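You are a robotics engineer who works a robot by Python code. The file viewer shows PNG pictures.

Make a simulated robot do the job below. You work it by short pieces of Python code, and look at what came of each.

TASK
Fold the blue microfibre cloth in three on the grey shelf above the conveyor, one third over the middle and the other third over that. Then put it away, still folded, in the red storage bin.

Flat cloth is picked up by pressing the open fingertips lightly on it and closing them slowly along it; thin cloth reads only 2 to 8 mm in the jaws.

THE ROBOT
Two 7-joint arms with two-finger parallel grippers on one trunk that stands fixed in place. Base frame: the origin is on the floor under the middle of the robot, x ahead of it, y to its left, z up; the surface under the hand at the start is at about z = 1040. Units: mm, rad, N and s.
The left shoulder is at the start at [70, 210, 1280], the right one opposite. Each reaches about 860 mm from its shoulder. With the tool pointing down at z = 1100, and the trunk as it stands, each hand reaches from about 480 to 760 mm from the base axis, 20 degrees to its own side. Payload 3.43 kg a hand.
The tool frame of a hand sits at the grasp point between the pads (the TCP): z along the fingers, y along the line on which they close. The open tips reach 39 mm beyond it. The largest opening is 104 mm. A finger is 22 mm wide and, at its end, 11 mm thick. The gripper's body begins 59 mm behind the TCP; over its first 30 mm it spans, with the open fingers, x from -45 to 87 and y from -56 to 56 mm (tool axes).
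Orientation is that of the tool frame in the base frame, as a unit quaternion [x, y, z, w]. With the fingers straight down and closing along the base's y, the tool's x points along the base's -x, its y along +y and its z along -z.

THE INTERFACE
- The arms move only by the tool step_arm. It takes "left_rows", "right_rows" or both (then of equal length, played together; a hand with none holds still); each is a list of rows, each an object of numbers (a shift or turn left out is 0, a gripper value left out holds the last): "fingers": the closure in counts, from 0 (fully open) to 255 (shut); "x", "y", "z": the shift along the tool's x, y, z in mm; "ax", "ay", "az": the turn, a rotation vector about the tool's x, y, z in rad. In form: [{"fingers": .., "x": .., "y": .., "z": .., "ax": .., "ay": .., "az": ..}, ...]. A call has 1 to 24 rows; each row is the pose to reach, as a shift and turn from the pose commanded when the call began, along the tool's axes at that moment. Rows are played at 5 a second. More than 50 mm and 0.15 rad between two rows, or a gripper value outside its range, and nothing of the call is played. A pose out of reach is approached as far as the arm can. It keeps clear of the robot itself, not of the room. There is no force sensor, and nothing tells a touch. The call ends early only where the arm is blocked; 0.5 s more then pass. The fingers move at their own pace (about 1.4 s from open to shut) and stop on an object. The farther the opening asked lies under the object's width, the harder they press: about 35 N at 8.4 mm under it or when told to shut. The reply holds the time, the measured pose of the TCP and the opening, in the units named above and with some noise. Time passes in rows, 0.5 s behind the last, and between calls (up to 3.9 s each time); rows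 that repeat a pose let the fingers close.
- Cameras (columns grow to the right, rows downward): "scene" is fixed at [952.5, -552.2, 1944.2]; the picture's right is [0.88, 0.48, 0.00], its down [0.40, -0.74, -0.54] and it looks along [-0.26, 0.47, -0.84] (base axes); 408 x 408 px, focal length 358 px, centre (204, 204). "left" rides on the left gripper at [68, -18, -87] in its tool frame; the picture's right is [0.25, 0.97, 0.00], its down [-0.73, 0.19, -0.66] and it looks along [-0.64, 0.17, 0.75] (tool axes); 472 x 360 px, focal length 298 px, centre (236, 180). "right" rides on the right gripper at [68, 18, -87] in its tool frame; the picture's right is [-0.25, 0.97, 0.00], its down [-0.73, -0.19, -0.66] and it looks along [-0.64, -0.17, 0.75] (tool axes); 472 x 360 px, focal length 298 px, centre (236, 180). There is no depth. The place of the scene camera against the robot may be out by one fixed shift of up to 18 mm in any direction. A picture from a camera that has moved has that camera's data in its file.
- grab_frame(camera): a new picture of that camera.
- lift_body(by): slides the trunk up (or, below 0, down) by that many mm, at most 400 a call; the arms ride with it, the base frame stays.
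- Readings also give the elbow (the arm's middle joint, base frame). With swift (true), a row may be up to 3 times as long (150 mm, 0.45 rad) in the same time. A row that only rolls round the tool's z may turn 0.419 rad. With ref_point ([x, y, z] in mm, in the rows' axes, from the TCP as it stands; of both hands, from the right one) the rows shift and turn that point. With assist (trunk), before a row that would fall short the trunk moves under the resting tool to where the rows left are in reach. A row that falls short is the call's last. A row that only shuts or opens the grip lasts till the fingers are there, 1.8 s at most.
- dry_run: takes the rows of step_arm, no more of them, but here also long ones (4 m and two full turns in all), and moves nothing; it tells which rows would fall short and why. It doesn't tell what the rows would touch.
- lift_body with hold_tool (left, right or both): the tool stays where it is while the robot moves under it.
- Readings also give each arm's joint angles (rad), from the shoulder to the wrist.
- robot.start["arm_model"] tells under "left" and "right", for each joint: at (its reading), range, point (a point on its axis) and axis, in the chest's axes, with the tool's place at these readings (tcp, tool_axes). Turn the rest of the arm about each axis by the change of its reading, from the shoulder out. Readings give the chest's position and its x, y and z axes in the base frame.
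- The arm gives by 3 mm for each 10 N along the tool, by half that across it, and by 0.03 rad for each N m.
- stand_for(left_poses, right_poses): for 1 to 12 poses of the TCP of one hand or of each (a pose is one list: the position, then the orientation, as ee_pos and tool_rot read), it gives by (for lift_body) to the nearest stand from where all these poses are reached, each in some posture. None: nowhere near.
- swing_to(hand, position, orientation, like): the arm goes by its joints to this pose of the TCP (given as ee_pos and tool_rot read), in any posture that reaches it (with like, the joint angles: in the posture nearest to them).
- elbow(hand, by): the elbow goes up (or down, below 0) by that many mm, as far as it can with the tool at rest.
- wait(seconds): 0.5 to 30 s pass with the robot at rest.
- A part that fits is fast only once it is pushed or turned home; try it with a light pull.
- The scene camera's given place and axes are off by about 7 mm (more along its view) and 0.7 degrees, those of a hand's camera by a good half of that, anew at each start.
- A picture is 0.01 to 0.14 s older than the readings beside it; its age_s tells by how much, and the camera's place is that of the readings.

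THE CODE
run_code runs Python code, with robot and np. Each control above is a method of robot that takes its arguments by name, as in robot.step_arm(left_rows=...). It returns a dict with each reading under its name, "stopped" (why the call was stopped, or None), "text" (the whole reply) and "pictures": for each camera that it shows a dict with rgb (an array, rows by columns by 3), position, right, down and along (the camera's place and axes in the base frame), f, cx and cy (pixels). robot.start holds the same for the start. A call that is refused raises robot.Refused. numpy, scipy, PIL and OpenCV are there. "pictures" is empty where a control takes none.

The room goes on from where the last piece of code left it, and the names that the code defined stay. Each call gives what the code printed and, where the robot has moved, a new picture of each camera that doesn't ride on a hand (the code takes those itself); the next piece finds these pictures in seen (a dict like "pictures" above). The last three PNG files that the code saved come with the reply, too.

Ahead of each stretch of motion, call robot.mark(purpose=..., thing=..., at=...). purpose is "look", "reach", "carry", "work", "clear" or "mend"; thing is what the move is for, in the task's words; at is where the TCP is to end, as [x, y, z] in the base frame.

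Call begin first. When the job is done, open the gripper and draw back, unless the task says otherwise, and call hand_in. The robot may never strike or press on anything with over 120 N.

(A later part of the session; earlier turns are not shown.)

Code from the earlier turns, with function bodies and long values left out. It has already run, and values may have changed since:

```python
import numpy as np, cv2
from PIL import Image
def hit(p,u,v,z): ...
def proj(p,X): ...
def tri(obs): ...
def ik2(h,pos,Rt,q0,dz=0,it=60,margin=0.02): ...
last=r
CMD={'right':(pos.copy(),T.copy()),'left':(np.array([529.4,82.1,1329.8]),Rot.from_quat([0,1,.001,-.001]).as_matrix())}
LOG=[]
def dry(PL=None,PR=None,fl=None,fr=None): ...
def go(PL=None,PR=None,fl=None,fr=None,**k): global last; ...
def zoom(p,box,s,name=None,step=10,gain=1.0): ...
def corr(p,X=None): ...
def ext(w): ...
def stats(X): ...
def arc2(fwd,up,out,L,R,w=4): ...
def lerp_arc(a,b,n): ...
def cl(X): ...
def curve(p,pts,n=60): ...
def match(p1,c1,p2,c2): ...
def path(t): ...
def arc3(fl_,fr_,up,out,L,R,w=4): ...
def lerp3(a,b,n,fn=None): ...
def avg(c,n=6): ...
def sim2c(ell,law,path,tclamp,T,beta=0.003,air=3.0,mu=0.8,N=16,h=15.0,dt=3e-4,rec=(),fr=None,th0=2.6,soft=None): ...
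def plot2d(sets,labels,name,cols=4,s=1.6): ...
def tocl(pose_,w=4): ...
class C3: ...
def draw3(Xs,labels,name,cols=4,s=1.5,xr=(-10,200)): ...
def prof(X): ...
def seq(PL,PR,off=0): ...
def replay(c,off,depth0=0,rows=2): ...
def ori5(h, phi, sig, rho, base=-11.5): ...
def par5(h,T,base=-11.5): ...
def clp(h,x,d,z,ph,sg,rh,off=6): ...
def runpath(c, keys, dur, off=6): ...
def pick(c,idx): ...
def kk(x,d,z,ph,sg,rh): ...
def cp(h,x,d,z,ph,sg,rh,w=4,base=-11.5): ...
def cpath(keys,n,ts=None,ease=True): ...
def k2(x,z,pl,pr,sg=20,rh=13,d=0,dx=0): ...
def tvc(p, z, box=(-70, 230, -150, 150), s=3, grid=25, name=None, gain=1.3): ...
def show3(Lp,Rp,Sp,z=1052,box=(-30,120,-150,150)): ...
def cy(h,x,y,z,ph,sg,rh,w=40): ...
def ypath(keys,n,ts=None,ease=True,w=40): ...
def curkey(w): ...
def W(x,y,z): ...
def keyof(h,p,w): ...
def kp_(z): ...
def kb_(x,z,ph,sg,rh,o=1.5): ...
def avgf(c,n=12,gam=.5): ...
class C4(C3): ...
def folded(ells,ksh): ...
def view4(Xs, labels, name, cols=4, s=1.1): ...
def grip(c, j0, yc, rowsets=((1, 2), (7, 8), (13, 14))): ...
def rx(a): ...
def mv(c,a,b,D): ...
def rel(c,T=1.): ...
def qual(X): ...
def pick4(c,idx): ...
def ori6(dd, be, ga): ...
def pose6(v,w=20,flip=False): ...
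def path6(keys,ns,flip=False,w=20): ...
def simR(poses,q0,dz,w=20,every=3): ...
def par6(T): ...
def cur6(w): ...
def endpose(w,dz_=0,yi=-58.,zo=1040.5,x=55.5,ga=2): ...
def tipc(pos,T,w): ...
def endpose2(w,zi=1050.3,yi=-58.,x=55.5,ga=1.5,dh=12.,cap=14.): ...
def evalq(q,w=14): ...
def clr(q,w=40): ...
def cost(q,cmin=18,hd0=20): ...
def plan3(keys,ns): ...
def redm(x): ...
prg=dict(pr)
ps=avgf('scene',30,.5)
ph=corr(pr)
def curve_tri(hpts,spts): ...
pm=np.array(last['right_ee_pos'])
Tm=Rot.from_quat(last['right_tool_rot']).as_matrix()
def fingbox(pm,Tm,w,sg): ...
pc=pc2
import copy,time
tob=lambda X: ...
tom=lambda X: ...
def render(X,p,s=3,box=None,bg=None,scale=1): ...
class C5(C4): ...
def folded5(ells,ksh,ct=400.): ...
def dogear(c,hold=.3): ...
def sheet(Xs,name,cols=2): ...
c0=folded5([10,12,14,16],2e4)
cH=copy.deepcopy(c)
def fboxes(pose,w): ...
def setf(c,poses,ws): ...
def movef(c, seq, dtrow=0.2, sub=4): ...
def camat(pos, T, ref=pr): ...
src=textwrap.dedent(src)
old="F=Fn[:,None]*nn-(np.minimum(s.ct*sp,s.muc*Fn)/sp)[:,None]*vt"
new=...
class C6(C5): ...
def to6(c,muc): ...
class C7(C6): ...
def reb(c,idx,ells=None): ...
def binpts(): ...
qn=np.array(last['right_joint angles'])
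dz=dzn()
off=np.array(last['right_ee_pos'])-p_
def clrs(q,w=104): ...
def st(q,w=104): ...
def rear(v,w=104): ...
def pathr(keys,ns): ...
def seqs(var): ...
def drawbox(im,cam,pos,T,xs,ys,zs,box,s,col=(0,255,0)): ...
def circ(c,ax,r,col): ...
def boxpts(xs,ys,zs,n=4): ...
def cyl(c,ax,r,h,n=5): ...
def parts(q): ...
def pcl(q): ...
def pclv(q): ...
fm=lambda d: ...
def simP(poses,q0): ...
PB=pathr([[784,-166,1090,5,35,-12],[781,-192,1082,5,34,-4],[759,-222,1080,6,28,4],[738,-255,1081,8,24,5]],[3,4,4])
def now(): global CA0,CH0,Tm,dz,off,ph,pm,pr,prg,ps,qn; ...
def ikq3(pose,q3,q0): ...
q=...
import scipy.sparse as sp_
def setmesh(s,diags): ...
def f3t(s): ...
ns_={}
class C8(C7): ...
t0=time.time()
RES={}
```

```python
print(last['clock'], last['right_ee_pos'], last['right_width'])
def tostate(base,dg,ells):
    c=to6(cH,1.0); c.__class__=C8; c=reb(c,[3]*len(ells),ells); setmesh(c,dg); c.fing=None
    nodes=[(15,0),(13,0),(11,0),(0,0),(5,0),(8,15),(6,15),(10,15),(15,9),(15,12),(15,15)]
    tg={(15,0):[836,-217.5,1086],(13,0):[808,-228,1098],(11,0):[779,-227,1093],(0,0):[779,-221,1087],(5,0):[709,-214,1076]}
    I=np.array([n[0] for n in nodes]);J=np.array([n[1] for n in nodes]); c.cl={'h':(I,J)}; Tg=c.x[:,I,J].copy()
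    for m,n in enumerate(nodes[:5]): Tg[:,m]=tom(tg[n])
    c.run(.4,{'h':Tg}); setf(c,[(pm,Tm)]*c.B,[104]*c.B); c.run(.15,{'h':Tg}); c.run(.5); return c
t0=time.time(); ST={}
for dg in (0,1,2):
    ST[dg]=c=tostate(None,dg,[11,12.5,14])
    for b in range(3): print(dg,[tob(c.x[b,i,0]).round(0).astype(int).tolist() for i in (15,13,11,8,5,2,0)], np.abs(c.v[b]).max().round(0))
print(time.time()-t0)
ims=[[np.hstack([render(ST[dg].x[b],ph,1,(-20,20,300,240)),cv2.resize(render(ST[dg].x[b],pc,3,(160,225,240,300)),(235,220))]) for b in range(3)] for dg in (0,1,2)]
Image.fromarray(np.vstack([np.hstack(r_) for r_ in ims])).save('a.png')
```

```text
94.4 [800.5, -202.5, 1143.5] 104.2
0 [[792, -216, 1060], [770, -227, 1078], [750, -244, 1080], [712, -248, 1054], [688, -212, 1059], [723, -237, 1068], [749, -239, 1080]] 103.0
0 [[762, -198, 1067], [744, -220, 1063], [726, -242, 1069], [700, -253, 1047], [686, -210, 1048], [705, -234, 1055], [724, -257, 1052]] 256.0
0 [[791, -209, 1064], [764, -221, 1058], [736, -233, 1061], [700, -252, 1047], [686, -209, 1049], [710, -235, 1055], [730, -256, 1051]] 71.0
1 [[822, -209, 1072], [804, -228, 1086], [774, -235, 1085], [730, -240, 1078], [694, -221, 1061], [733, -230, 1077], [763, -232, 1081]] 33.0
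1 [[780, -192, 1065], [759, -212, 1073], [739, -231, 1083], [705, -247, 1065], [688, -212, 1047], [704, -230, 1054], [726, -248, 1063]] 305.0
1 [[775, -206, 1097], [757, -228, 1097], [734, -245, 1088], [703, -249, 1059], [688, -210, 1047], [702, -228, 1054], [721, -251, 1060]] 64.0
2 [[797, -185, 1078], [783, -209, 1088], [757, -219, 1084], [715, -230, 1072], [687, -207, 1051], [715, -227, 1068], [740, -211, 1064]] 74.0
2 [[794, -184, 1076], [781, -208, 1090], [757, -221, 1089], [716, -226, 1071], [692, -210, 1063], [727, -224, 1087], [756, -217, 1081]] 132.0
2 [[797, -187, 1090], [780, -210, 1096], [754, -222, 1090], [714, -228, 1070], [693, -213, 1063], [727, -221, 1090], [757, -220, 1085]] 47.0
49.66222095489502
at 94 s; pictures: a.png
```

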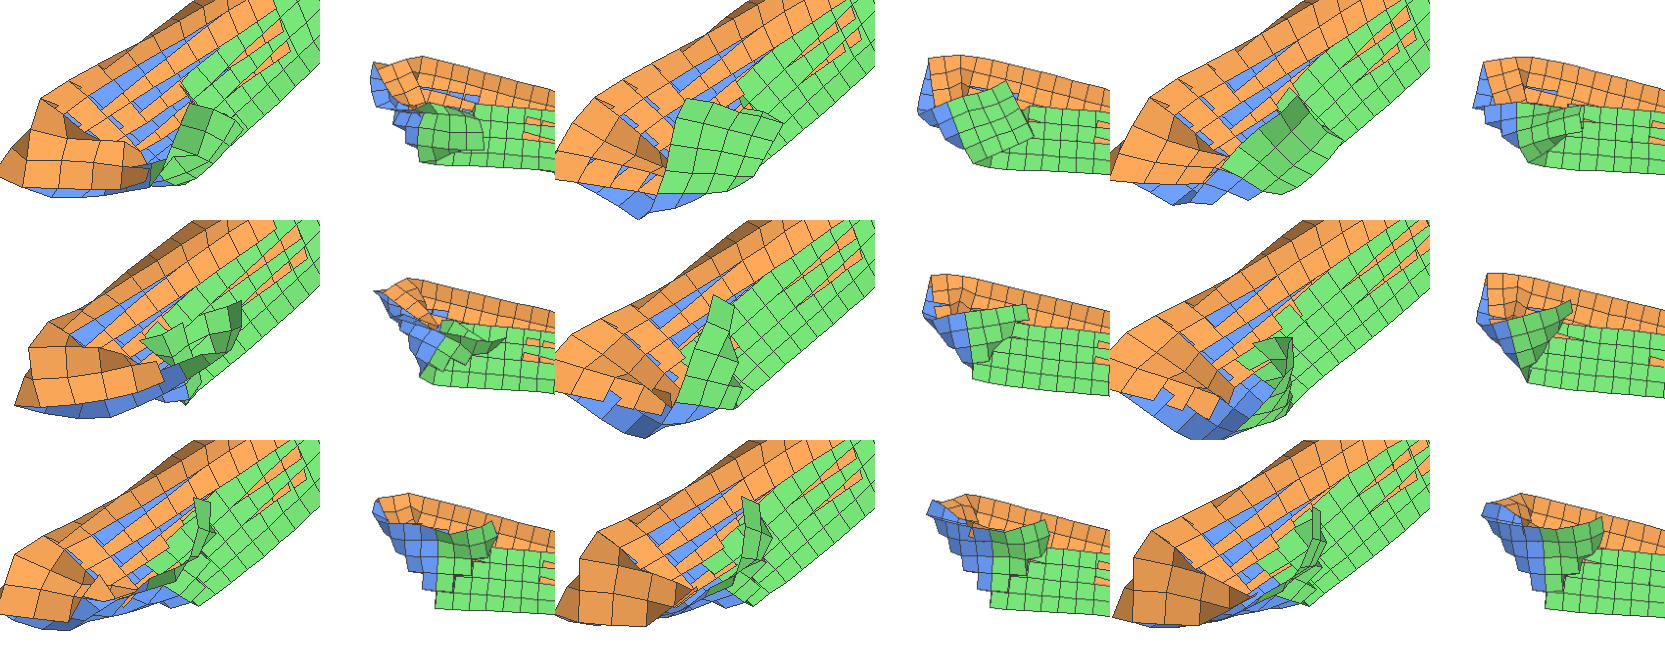

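```python
cur=np.array([772,-207,1080.5,5.4,31.5,1])
ends=[[738,-255,1081,8,24,5],[735,-238,1081,6,23,4],[735,-220,1082,4,23,0],[748,-265,1080,8,26,6]]
def seq2(e):
    e=np.array(e,float); up=np.array([0,0,1,0,0,0.]); L=[cur+(e-cur)*s for s in np.linspace(0,1,7)[1:]]+[e,e+20*up,e+45*up,e+75*up,e+100*up,e+100*up]
    return [(rear(v),104) for v in L]
S=list(zip(*[seq2(e) for e in ends]))
def trial(c0_,b):
    c=reb(c0_,[b]*4); setf(c,[(pm,Tm)]*4,[104]*4); snaps=[]
    for k,row in enumerate(S):
        movef(c,[row],.2)
        if k in (2,6,11): snaps.append(c.x.copy())
    for i in range(4): print([tob(c.x[i,j,0]).round(0).astype(int).tolist() for j in (15,13,11,8,5,2,0)], np.abs(c.v[i]).max().round(0))
    return np.vstack([np.hstack([render(X[i],pc,2,(160,230,270,300)) for X in snaps]) for i in range(4)])
t0=time.time(); A=trial(ST[1],0); print(); B_=trial(ST[2],1); print(time.time()-t0)
Image.fromarray(np.hstack([A,B_])).save('a.png')
```

```text
[[815, -210, 1078], [802, -236, 1086], [773, -243, 1082], [728, -245, 1075], [693, -220, 1062], [728, -231, 1077], [756, -241, 1081]] 0.0
[[821, -210, 1074], [804, -231, 1086], [774, -237, 1085], [729, -241, 1078], [693, -221, 1061], [732, -230, 1076], [761, -234, 1082]] 1.0
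[[822, -210, 1073], [804, -229, 1086], [774, -235, 1085], [730, -241, 1078], [693, -221, 1061], [733, -230, 1077], [763, -232, 1081]] 0.0
[[808, -209, 1081], [799, -237, 1086], [772, -247, 1078], [726, -250, 1071], [694, -220, 1064], [727, -231, 1077], [753, -245, 1078]] 1.0

[[749, -285, 1061], [770, -281, 1047], [745, -264, 1050], [710, -241, 1066], [687, -209, 1048], [704, -230, 1067], [721, -255, 1071]] 2.0
[[710, -222, 1055], [711, -252, 1055], [713, -281, 1064], [701, -253, 1047], [687, -209, 1047], [690, -224, 1051], [696, -253, 1051]] 62.0
[[696, -238, 1055], [705, -266, 1051], [714, -294, 1047], [701, -251, 1047], [687, -208, 1047], [690, -222, 1051], [696, -252, 1051]] 4.0
[[695, -240, 1055], [705, -268, 1051], [714, -295, 1047], [701, -252, 1047], [687, -209, 1047], [690, -224, 1051], [697, -253, 1051]] 1.0
92.10715365409851
at 94 s; pictures: a.png
```

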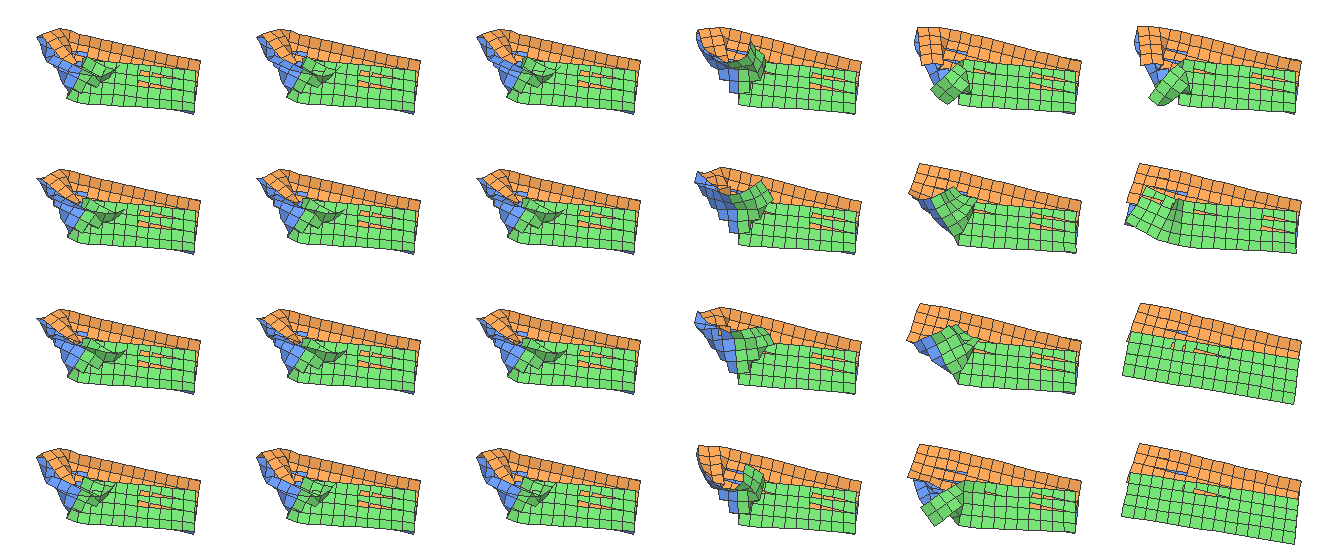

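```python
def curr():
    p,T=CMD['right']; return [*(p+T@[0,-57.5,39]),*par6(T)]
print(np.round(curr(),1))
PC=pathr([curr(),[750,-227,1079,6,26.5,4]],[4])
def simN(P):
    q=qn.copy()
    for i,(p,T) in enumerate(P):
        q,e=ik2('right',p-off,T,q,dz,40,margin=0.005); d=pcl(q); print(i,(p+T@[0,-57.5,39]).round(0),'e%.0f'%e,q.round(2),fm({k:d[k] for k in ('j5','j6','neck','body','cam','fr','ff')}))
simN(PC)
r=go(None,PC,None,None)
now()
```

```text
[ 7.7190e+02 -2.0710e+02  1.0806e+03  5.3000e+00  3.1300e+01  9.0000e-01]
0 [ 766. -212. 1080.] e0 [ 1.29  0.18 -0.59  0.41 -0.84 -0.82  2.52] j5 21 j6 11 neck 21 body 28 cam 22 fr 37 ff 85
1 [ 761. -217. 1080.] e0 [ 1.29  0.18 -0.59  0.41 -0.86 -0.84  2.52] j5 23 j6 11 neck 20 body 25 cam 25 fr 34 ff 89
2 [ 755. -222. 1079.] e0 [ 1.3   0.18 -0.59  0.4  -0.88 -0.85  2.52] j5 24 j6 11 neck 19 body 22 cam 28 fr 30 ff 93
3 [ 750. -227. 1079.] e0 [ 1.3   0.19 -0.59  0.4  -0.9  -0.87  2.53] j5 25 j6 11 neck 18 body 19 cam 31 fr 26 ff 97
stopped: None clock 95.6 chest z 1434.4
left pos [451.4, 54.8, 1360.6] err [-0.5  7.1  0.3] rot err [ 0.002 -0.004  0.004] w 103.8 q [2.314, 0.246, -1.908, 1.862, -1.22, 0.639, 2.974] elb [337.7, 268.1, 1665.7]
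right pos [783.9, -217.6, 1137.6] err [ 0.5  1.6 -1.8] rot err [ 0.     0.002 -0.001] w 104.2 q [1.299, 0.183, -0.6, 0.401, -0.897, -0.869, 2.531] elb [417.0, -257.7, 1363.0]
rear tip [ 750.5 -225.3 1077.2] [ 6.1 26.5  3.9] body 19 motor 59 cam 29 cable 47 fr 26 ff 95 neck 17 j6 9 j5 23
at 97 s; pictures: scene, r.png, s.png
```

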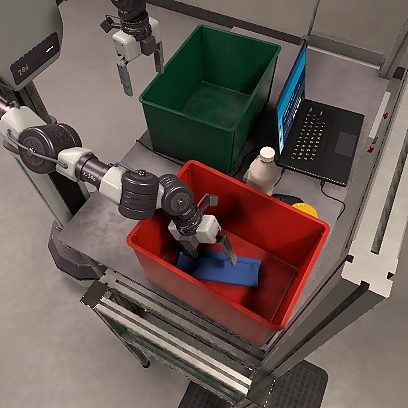

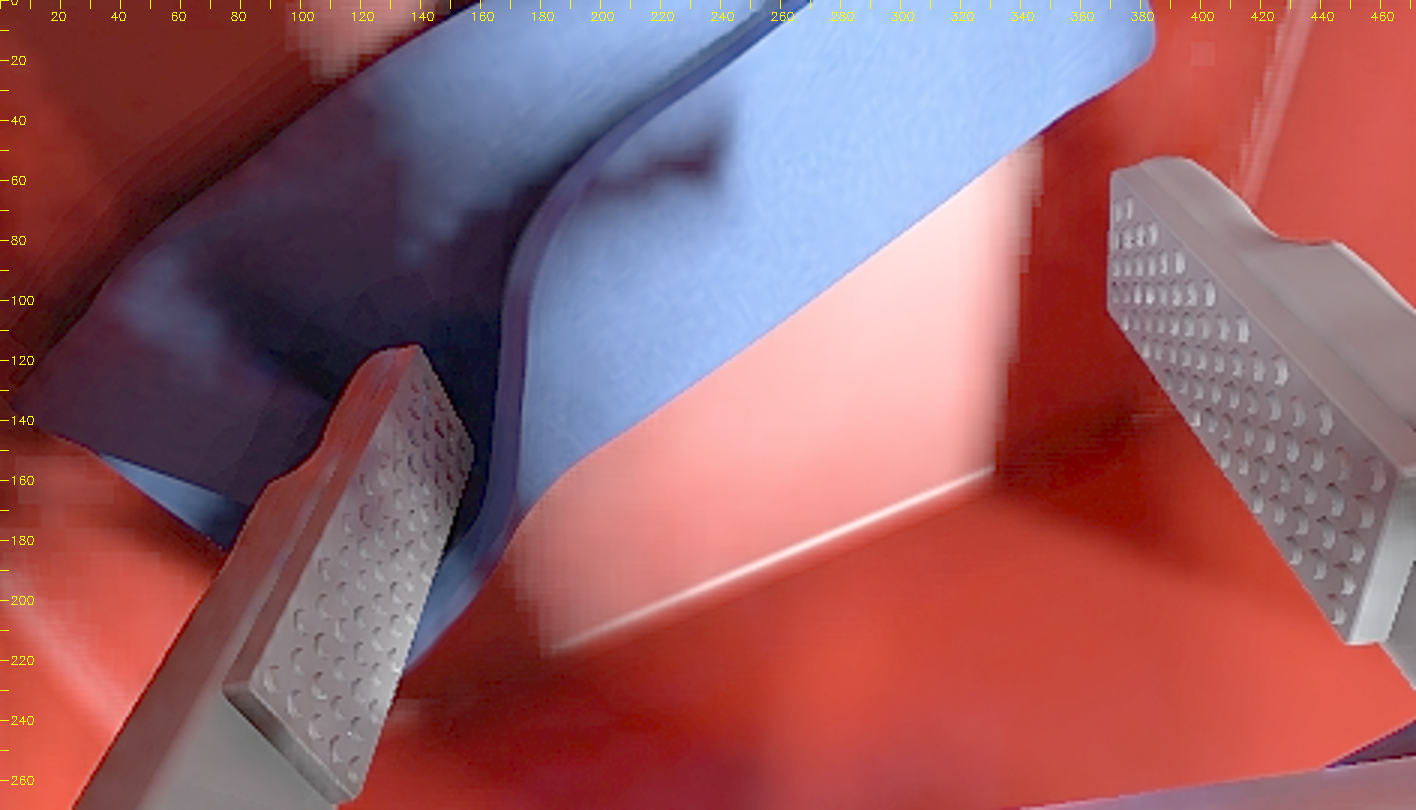

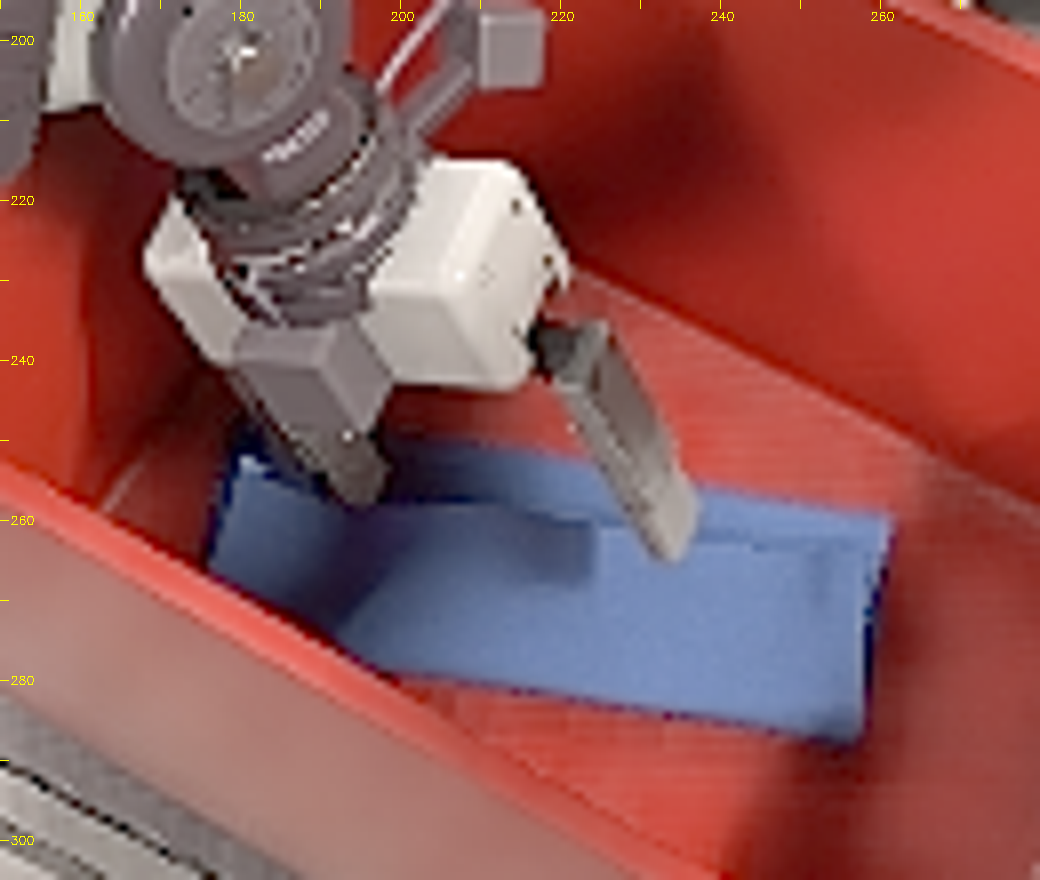

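```python
E1=curve_tri([(250,11),(215,37),(190,58),(175,82),(171,110),(170,150),(165,182),(150,207),(138,222)],[(236,262),(224,260.3),(210,258),(203,258),(197,258.5),(190,256),(185,254),(180.5,252)])
for z in (1075,1085,1095,1105): print(z,hit(pc,180.5,252,z).round(0),proj(ph,hit(pc,180.5,252,z)).round(0))
print('first flap end edge',[hit(ph,u,v,1054).round(0).tolist() for u,v in ((3,137),(35,152),(82,168))],'bottom end edge',[hit(ph,u,v,1048).round(0).tolist() for u,v in ((35,153),(76,184))])
print('near fold',[hit(ph,u,v,1055).round(0).tolist() for u,v in ((3,133),(45,82),(100,38),(155,1))])
print('right side',[hit(ph,u,v,1058).round(0).tolist() for u,v in ((190,157),(240,122),(300,82),(383,17))])
zoom(ps,(165,232,235,287),16,'s.png',gain=1.25); zoom(prg,(0,40,260,250),5,'r.png',gain=1.3)
```

```text
(250, 11) [ 828. -188. 1061.] [228.4 260.9] [0.1 0.1]
(215, 37) [ 806. -195. 1061.] [219.8 259.6] [0.2 0.2]
(190, 58) [ 790. -201. 1063.] [213.4 258.6] [0.3 0.3]
(175, 82) [ 777. -209. 1068.] [207.7 258. ] [0.1 0.1]
(171, 110) [ 769. -218. 1078.] [203.6 258. ] [0. 0.]
(170, 150) [ 761. -230. 1092.] [198.2 258.4] [0.1 0.1]
(165, 182) [ 752. -238. 1104.] [193.7 257.3] [0.1 0.1]
(150, 207) [ 741. -242. 1112.] [189.1 255.7] [0.1 0.1]
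(138, 222) [ 734. -244. 1115.] [186.2 254.5] [0.1 0.1]
1075 [ 707. -230. 1075.] [[ 56. 173.]]
1085 [ 710. -234. 1085.] [[ 66. 188.]]
1095 [ 713. -238. 1095.] [[ 78. 204.]]
1105 [ 715. -241. 1105.] [[ 90. 220.]]
first flap end edge [[691.0, -214.0, 1054.0], [699.0, -226.0, 1054.0], [714.0, -245.0, 1054.0]] bottom end edge [[697.0, -230.0, 1048.0], [705.0, -258.0, 1048.0]]
near fold [[693.0, -212.0, 1055.0], [721.0, -195.0, 1055.0], [751.0, -183.0, 1055.0], [781.0, -174.0, 1055.0]]
right side [[775.0, -263.0, 1058.0], [814.0, -252.0, 1058.0], [862.0, -239.0, 1058.0], [930.0, -214.0, 1058.0]]
at 97 s; pictures: s.png, r.png
```

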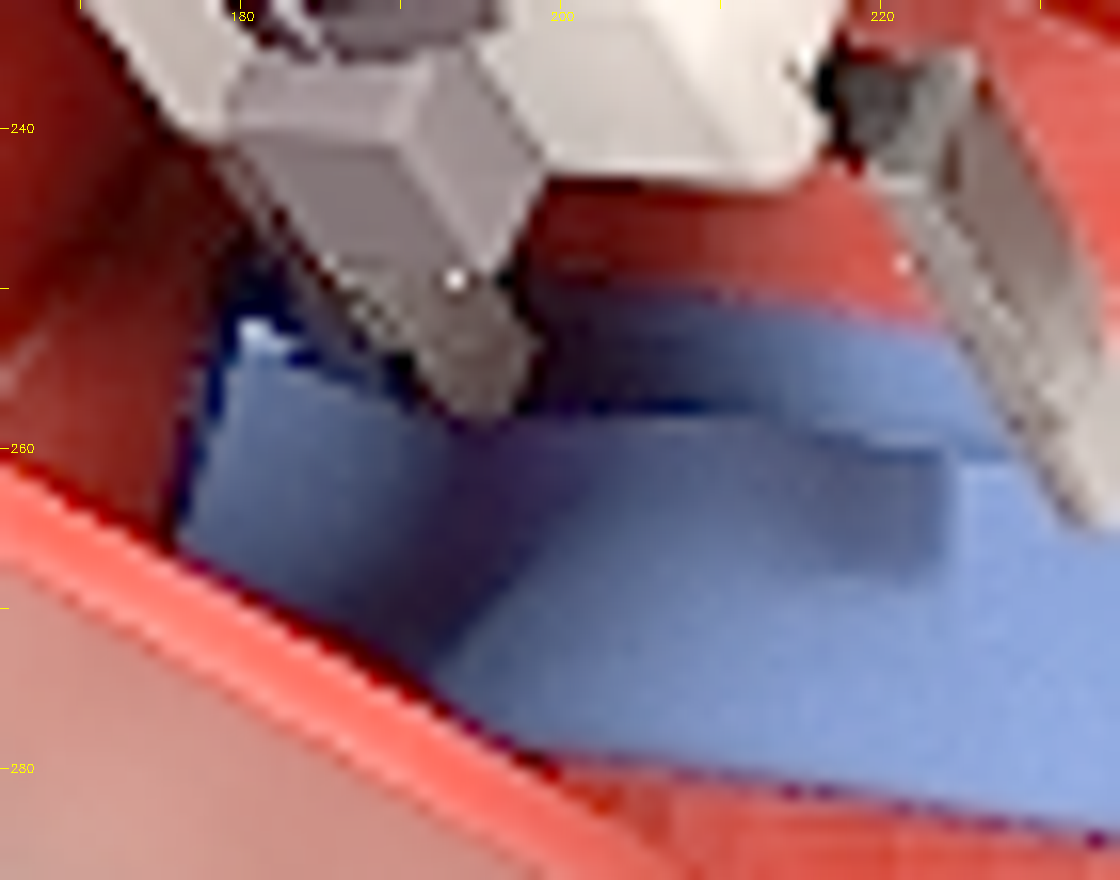

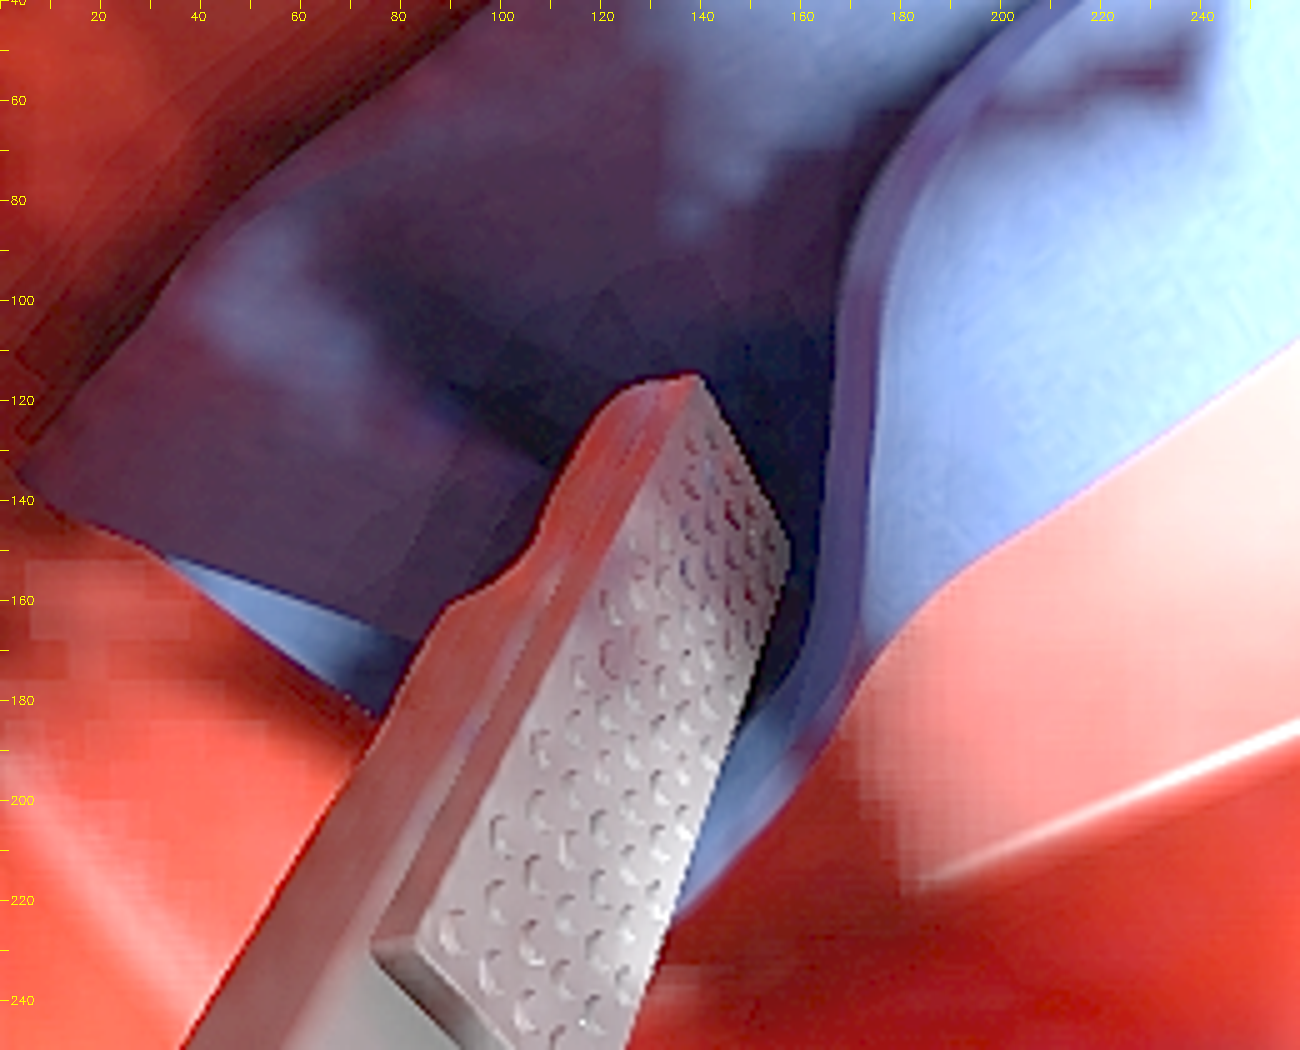

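```python
PD=pathr([curr(),[757,-203,1085,6,28,-1],[764,-186,1100,6,30,-5],[768,-184,1125,7,32,-5]],[4,3,2])
simN(PD)
r=go(None,PD,None,None)
now()
```

```text
0 [ 752. -221. 1079.] e0 [ 1.31  0.18 -0.58  0.38 -0.9  -0.86  2.52] j5 25 j6 12 neck 19 body 20 cam 28 fr 27 ff 92
1 [ 753. -215. 1081.] e0 [ 1.31  0.17 -0.57  0.36 -0.89 -0.85  2.52] j5 26 j6 13 neck 20 body 21 cam 25 fr 28 ff 87
2 [ 755. -209. 1083.] e0 [ 1.32  0.17 -0.55  0.35 -0.89 -0.84  2.51] j5 27 j6 15 neck 22 body 22 cam 22 fr 30 ff 82
3 [ 757. -203. 1085.] e0 [ 1.32  0.16 -0.54  0.35 -0.89 -0.83  2.51] j5 28 j6 17 neck 23 body 23 cam 20 fr 31 ff 78
4 [ 759. -196. 1088.] e0 [ 1.32  0.16 -0.52  0.34 -0.89 -0.81  2.51] j5 30 j6 19 neck 25 body 25 cam 18 fr 33 ff 73
5 [ 762. -190. 1093.] e0 [ 1.33  0.16 -0.5   0.33 -0.89 -0.8   2.52] j5 33 j6 23 neck 28 body 26 cam 16 fr 34 ff 69
6 [ 764. -186. 1100.] e0 [ 1.33  0.16 -0.5   0.36 -0.91 -0.8   2.54] j5 38 j6 27 neck 30 body 27 cam 15 fr 36 ff 66
7 [ 766. -185. 1110.] e0 [ 1.33  0.17 -0.5   0.4  -0.94 -0.81  2.57] j5 46 j6 35 neck 34 body 27 cam 14 fr 37 ff 65
8 [ 768. -184. 1125.] e0 [ 1.33  0.19 -0.5   0.45 -0.98 -0.82  2.61] j5 58 j6 47 neck 40 body 27 cam 16 fr 38 ff 64
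stopped: None clock 99.3 chest z 1434.4
left pos [451.2, 54.4, 1360.7] err [-0.7  6.7  0.4] rot err [ 0.002 -0.004  0.004] w 103.8 q [2.314, 0.248, -1.908, 1.862, -1.22, 0.639, 2.974] elb [337.7, 268.1, 1665.7]
right pos [795.9, -185.8, 1189.6] err [-0.7  0.3  1.3] rot err [ 0.001 -0.001 -0.   ] w 104.2 q [1.323, 0.19, -0.485, 0.469, -0.974, -0.829, 2.604] elb [417.8, -263.4, 1375.2]
rear tip [ 767.3 -183.8 1126.3] [ 7.  31.9 -4.9] body 27 motor 66 cam 16 cable 40 fr 37 ff 64 neck 40 j6 48 j5 59
at 99 s; pictures: scene, r.png, s.png
```

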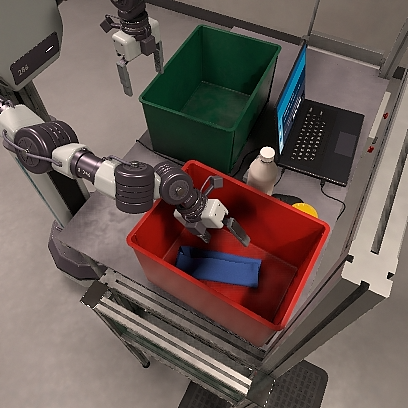

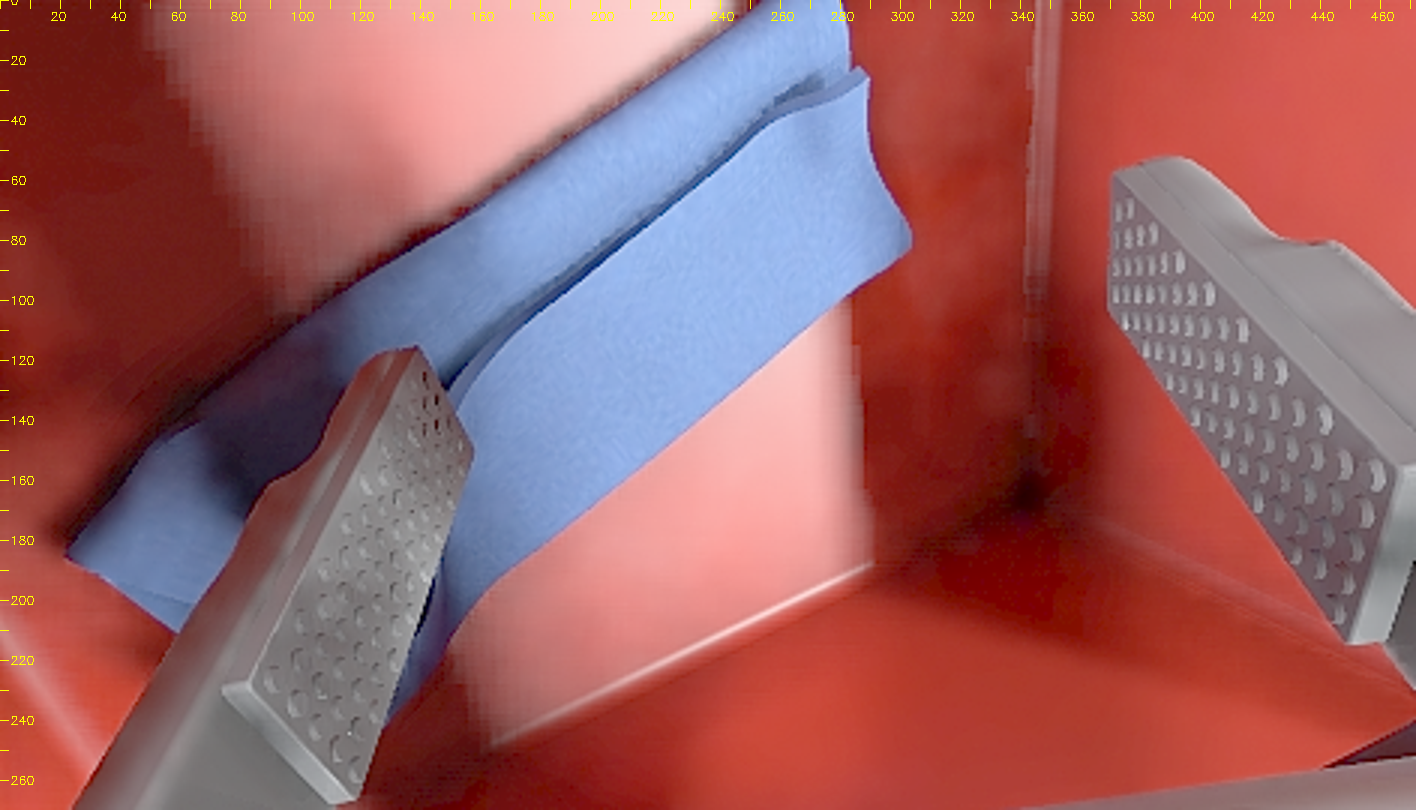

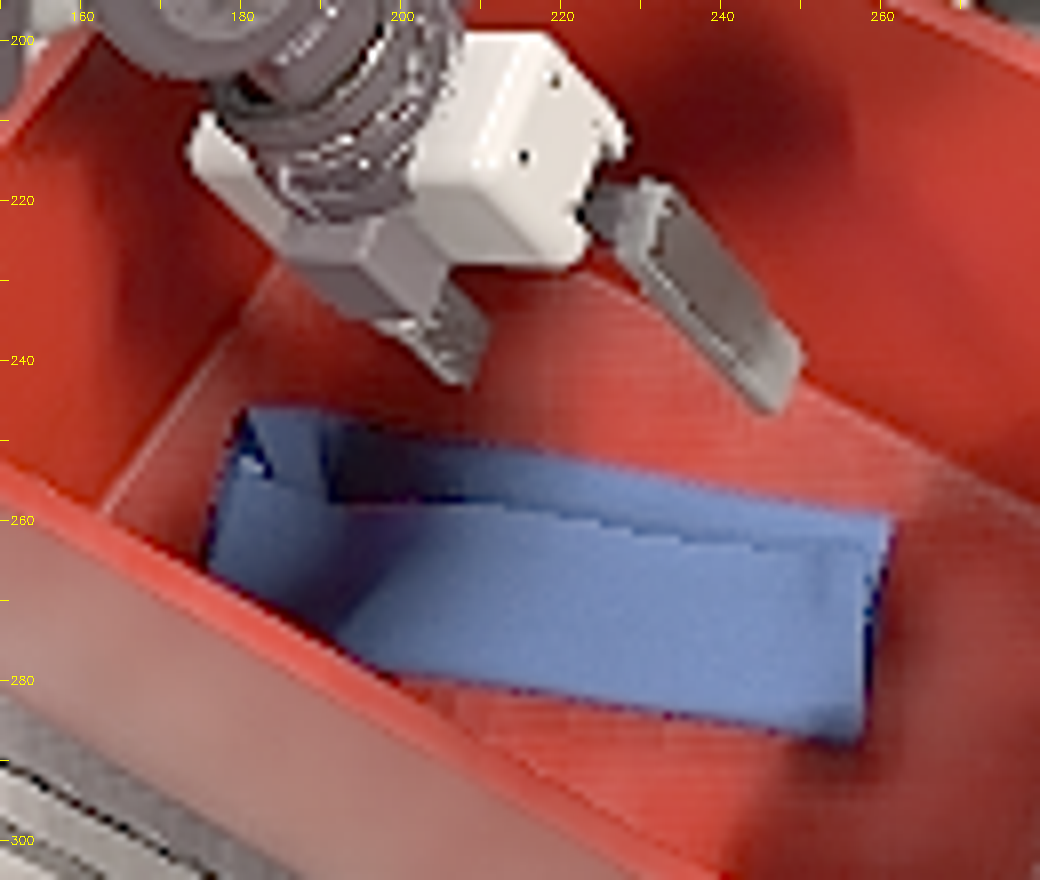

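```python
ps=avgf('scene',50,.45); zoom(ps,(168,236,228,286),20,'s.png',gain=1.2)
pr=avg('right',20); prg=dict(pr); prg['rgb']=(255*(pr['rgb']/255)**.45).astype(np.uint8); zoom(prg,(0,90,220,280),6,'r.png',gain=1.15)
ph1=corr([p for p in LOG if p['cam']=='right' and np.linalg.norm(p['position']-ph['position'])>25][-1]); print(ph1['position'],ph['position'])
for nm,(a,b) in dict(nearend=((3,136),(22,184)),kink=((45,82),(53,147))).items(): print(nm,tri([(ph1,*a),(ph,*b)]))
print(tri([(ph,22,184),(pc,181,246.3)]))
```

```text
[ 746.53076793 -148.22356876 1217.8814751 ] [ 750.62933528 -131.70794565 1275.21743852]
nearend (array([ 697.67082643, -205.0315026 , 1073.22878883]), [np.float64(0.6660241784045519), np.float64(0.6660241784044197)])
kink (array([ 714.83784715, -205.61457628, 1017.95743859]), [np.float64(0.12885280597987908), np.float64(0.12885280597986098)])
(array([ 694.77202642, -209.14649626, 1059.7508528 ]), [np.float64(0.8862481867967598), np.float64(0.8862481867967521)])
at 99 s; pictures: s.png, r.png
```

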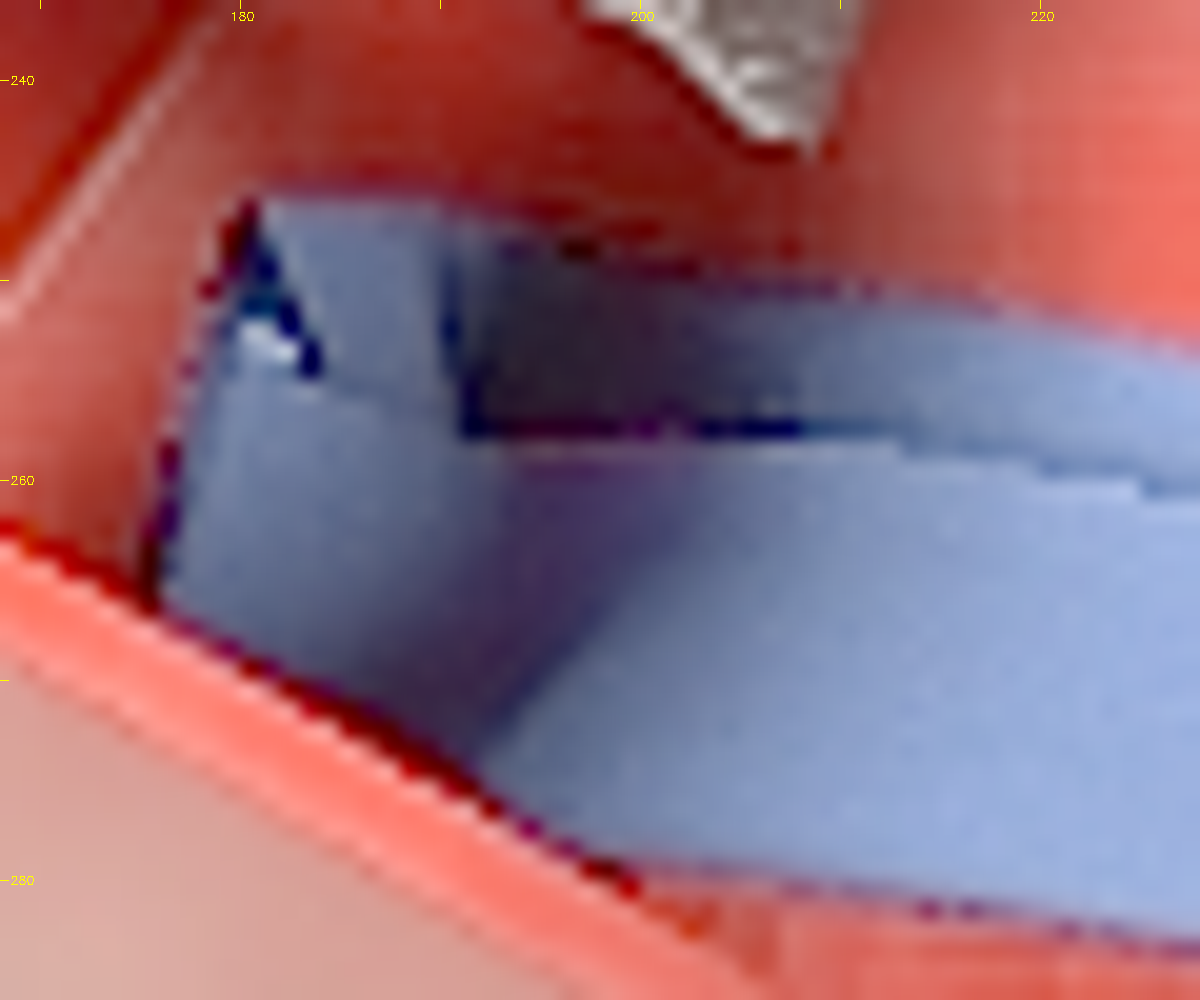

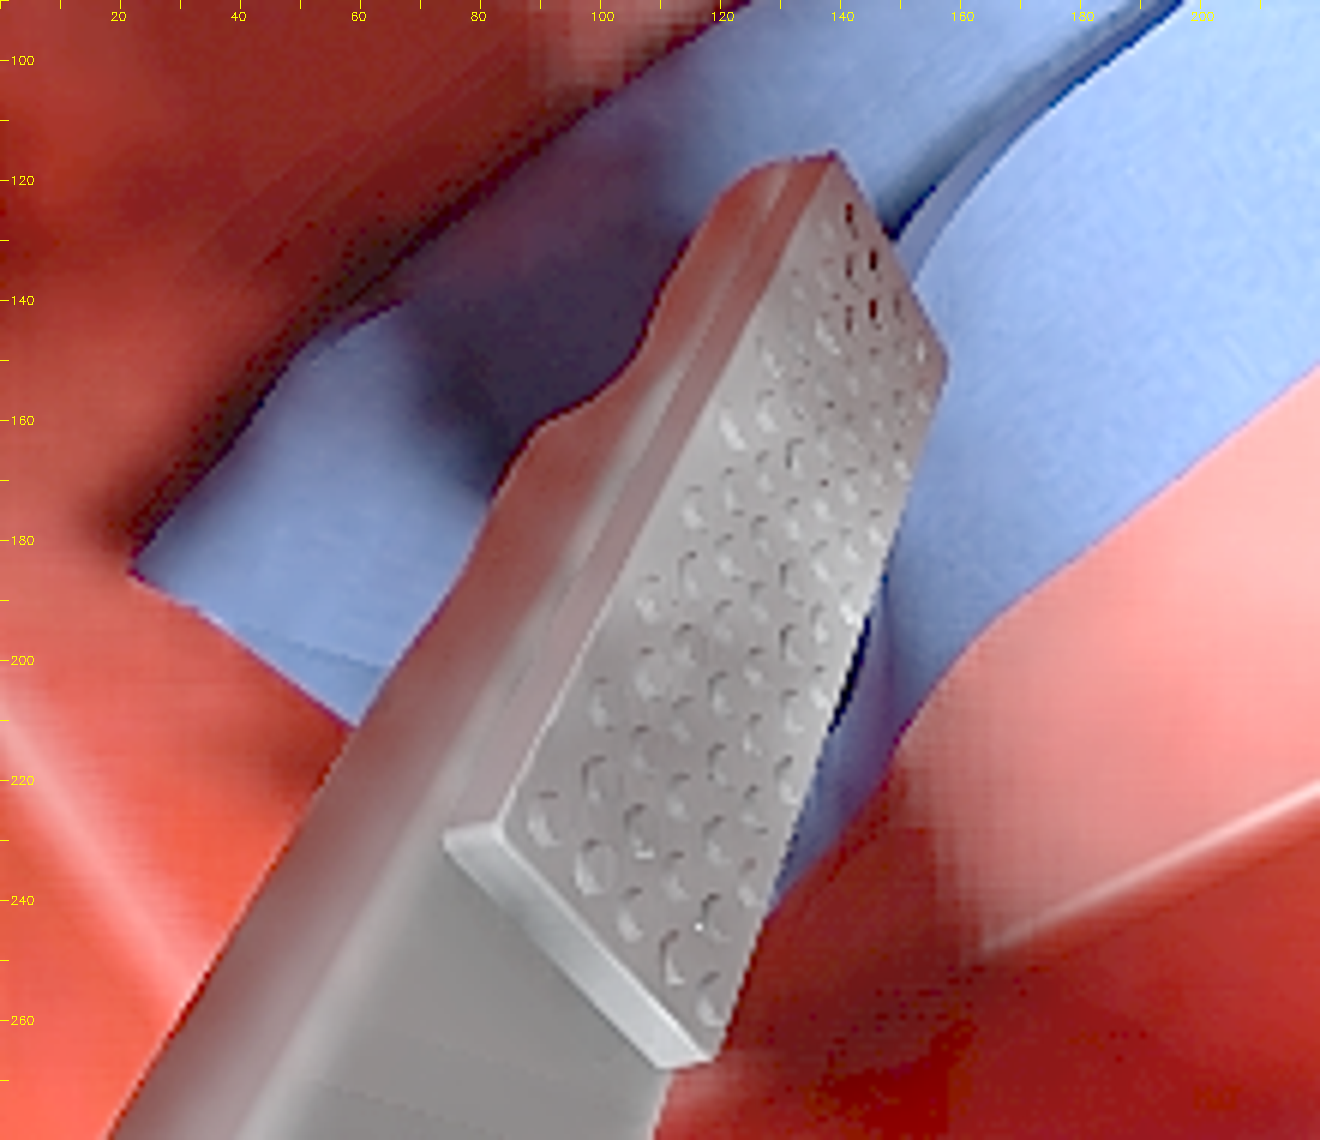

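```python
PE=pathr([curr(),[779,-225,1118,7,32,2],[774,-262,1092,7,31,7]],[3,4])
PF=pathr([[774,-262,1092,7,31,7],[758,-248,1081,6,28,6],[737,-224,1079,4,23.5,2]],[3,5])
simN(PE+PF); dry(None,PE+PF,None,None)
# gap between the rear finger and the measured edge of the standing flap on the way in
edge=np.array([(790,-201,1063),(777,-209,1068),(769,-218,1078),(761,-230,1092),(752,-238,1104),(741,-242,1112),(734,-244,1115),(718,-245,1115),(750,-255,1085),(735,-262,1085)],float)
for i,(p,T) in enumerate(PE+PF):
    l=(edge-(p+T@[0,-57.5,-1]))@T; print(i,np.linalg.norm(np.maximum(0,np.abs(l)-[11,6.5,40]),axis=1).min().round(0),end=' | ')
```

```text
0 [ 773. -199. 1124.] e0 [ 1.35  0.18 -0.51  0.41 -0.92 -0.82  2.53] j5 58 j6 47 neck 44 body 32 cam 22 fr 43 ff 75
1 [ 777. -213. 1121.] e0 [ 1.36  0.18 -0.53  0.37 -0.88 -0.82  2.48] j5 56 j6 46 neck 45 body 36 cam 29 fr 47 ff 86
2 [ 779. -225. 1118.] e0 [ 1.35  0.19 -0.56  0.37 -0.86 -0.82  2.45] j5 53 j6 44 neck 44 body 37 cam 36 fr 49 ff 96
3 [ 779. -236. 1114.] e0 [ 1.35  0.2  -0.58  0.38 -0.85 -0.82  2.44] j5 50 j6 40 neck 42 body 37 cam 43 fr 49 ff 99
4 [ 778. -246. 1108.] e0 [ 1.34  0.21 -0.59  0.38 -0.83 -0.82  2.43] j5 44 j6 34 neck 38 body 37 cam 49 fr 48 ff 92
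5 [ 777. -255. 1100.] e0 [ 1.33  0.22 -0.61  0.39 -0.82 -0.81  2.42] j5 38 j6 27 neck 34 body 36 cam 54 fr 47 ff 85
6 [ 774. -262. 1092.] e0 [ 1.31  0.23 -0.62  0.4  -0.82 -0.81  2.41] j5 30 j6 20 neck 28 body 33 cam 60 fr 45 ff 78
7 [ 768. -257. 1087.] e0 [ 1.3   0.22 -0.62  0.41 -0.83 -0.83  2.44] j5 28 j6 16 neck 24 body 30 cam 55 fr 40 ff 82
8 [ 763. -253. 1083.] e0 [ 1.3   0.21 -0.62  0.41 -0.84 -0.84  2.46] j5 25 j6 13 neck 22 body 27 cam 51 fr 36 ff 85
9 [ 758. -248. 1081.] e0 [ 1.3   0.21 -0.61  0.4  -0.86 -0.86  2.47] j5 25 j6 12 neck 20 body 24 cam 47 fr 32 ff 89
10 [ 753. -243. 1080.] e0 [ 1.3   0.2  -0.6   0.4  -0.87 -0.87  2.49] j5 25 j6 12 neck 19 body 22 cam 44 fr 29 ff 92
11 [ 749. -238. 1080.] e0 [ 1.3   0.19 -0.59  0.39 -0.89 -0.89  2.51] j5 26 j6 12 neck 18 body 19 cam 41 fr 26 ff 95
12 [ 745. -234. 1079.] e0 [ 1.31  0.19 -0.57  0.37 -0.9  -0.89  2.52] j5 26 j6 12 neck 18 body 17 cam 38 fr 23 ff 98
13 [ 741. -229. 1079.] e0 [ 1.31  0.18 -0.56  0.35 -0.91 -0.9   2.53] j5 27 j6 13 neck 18 body 15 cam 35 fr 20 ff 102
14 [ 737. -224. 1079.] e0 [ 1.32  0.17 -0.54  0.33 -0.92 -0.91  2.53] j5 28 j6 14 neck 19 body 14 cam 33 fr 18 ff 100
every row is in reach
0 35.0 | 1 29.0 | 2 25.0 | 3 21.0 | 4 16.0 | 5 13.0 | 6 13.0 | 7 5.0 | 8 0.0 | 9 0.0 | 10 0.0 | 11 0.0 | 12 1.0 | 13 5.0 | 14 10.0 |
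at 99 s; pictures: scene
```

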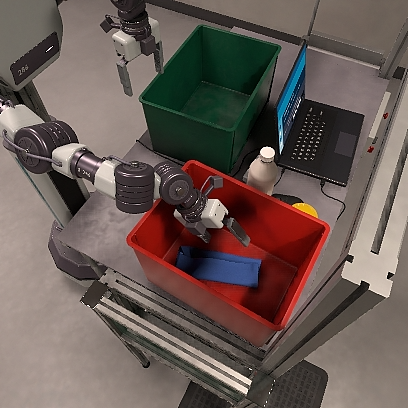

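```python
t0=time.time(); outs=[]
PG=pathr([[760,-275,1094,7,28,7],[748,-255,1084,6,25,6],[738,-218,1079,4,23.5,1]],[3,5])
for dg in (0,1,2):
    c=to6(c0,1.0); c.__class__=C8; c.pw=1.; c=reb(c,[2,2],[12.5,12.5]); setmesh(c,dg); c.fing=None
    nodes=[(15,0),(15,2),(15,4),(0,0),(15,8),(15,12),(15,15),(8,0),(8,15),(6,0),(10,0)]; tg={(15,0):[716,-245,1113],(15,2):[745,-241,1108],(15,4):[765,-225,1085],(0,0):[730,-262,1062]}
    I=np.array([n[0] for n in nodes]);J=np.array([n[1] for n in nodes]); c.cl={'h':(I,J)}; Tg=c.x[:,I,J].copy()
    for m,n in enumerate(nodes[:4]): Tg[:,m]=tom(tg[n])
    c.run(.5,{'h':Tg}); setf(c,[PE[-1],rear([760,-275,1094,7,28,7])],[104]*2); c.run(.1,{'h':Tg}); snaps=[c.x.copy()]
    seq=[[(a,104),(b,104)] for a,b in zip(PF,PG)]; upv=np.array([0,0,1.])
    seq+=[[((PF[-1][0]+h*upv,PF[-1][1]),104),((PG[-1][0]+h*upv,PG[-1][1]),104)] for h in (20,50,80,80)]
    for k,row in enumerate(seq):
        movef(c,[row],.2)
        if k in (0,3,7,11): snaps.append(c.x.copy())
    for i in range(2): print(dg,[tob(c.x[i,j,0]).round(0).astype(int).tolist() for j in (15,13,11,8,5,2,0)])
    outs+= [np.hstack([render(X[i],pc,2,(160,230,270,300)) for X in snaps]) for i in range(2)]
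Image.fromarray(np.vstack(outs)).save('a.png'); print(time.time()-t0)
```

```text
0 [[692, -237, 1054], [702, -265, 1055], [712, -293, 1054], [698, -252, 1047], [684, -209, 1047], [697, -241, 1051], [711, -268, 1051]]
0 [[692, -237, 1054], [702, -265, 1055], [712, -293, 1054], [698, -252, 1047], [684, -209, 1047], [697, -241, 1051], [711, -268, 1051]]
1 [[692, -243, 1054], [703, -270, 1060], [712, -295, 1047], [698, -252, 1047], [684, -209, 1047], [696, -242, 1051], [712, -266, 1055]]
1 [[692, -243, 1054], [703, -270, 1060], [712, -295, 1047], [698, -252, 1047], [684, -209, 1047], [696, -242, 1051], [712, -266, 1055]]
2 [[691, -234, 1054], [701, -262, 1054], [710, -290, 1058], [698, -252, 1047], [684, -209, 1047], [697, -241, 1051], [711, -268, 1051]]
2 [[691, -234, 1054], [701, -262, 1054], [710, -290, 1058], [698, -252, 1047], [684, -209, 1047], [697, -241, 1051], [711, -268, 1051]]
131.86763882637024
at 99 s; pictures: a.png
```

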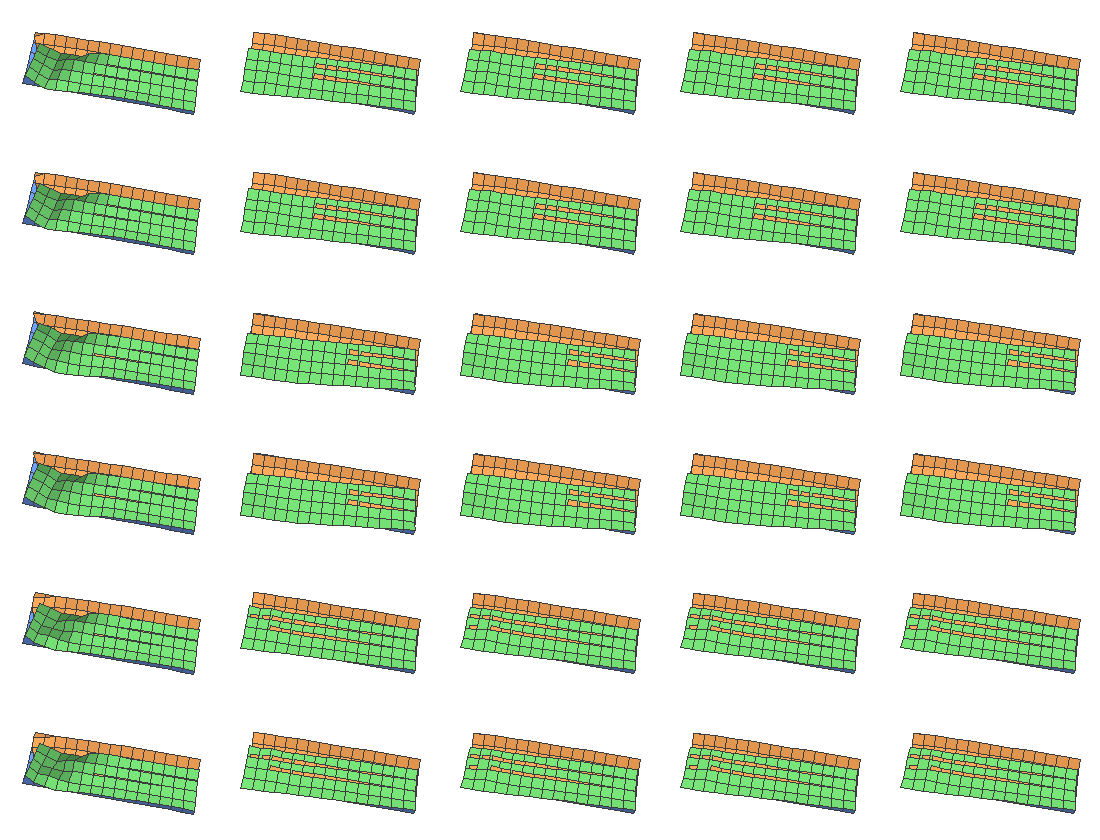

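```python
robot.mark(purpose='mend',thing='blue microfibre cloth',at=[float(v) for v in PF[-1][0].round(0)])
r=go(None,PE,None,None)
now()
zoom(prg,(0,0,240,200),6,'z.png',gain=1.2)
```

```text
stopped: None clock 101.6 chest z 1434.4
left pos [451.3, 54.4, 1360.6] err [-0.6  6.7  0.3] rot err [ 0.002 -0.004  0.004] w 103.8 q [2.314, 0.248, -1.908, 1.862, -1.22, 0.639, 2.974] elb [337.7, 268.1, 1665.7]
right pos [803.4, -251.6, 1154.2] err [ 1.4 -0.8 -0.4] rot err [0.002 0.003 0.002] w 104.2 q [1.304, 0.225, -0.609, 0.405, -0.805, -0.82, 2.398] elb [413.0, -270.5, 1366.2]
rear tip [ 775.2 -262.6 1091.7] [ 7.  30.9  6.8] body 35 motor 31 cam 60 cable 68 fr 46 ff 78 neck 28 j6 20 j5 29
at 102 s; pictures: scene, r.png, s.png, z.png
```

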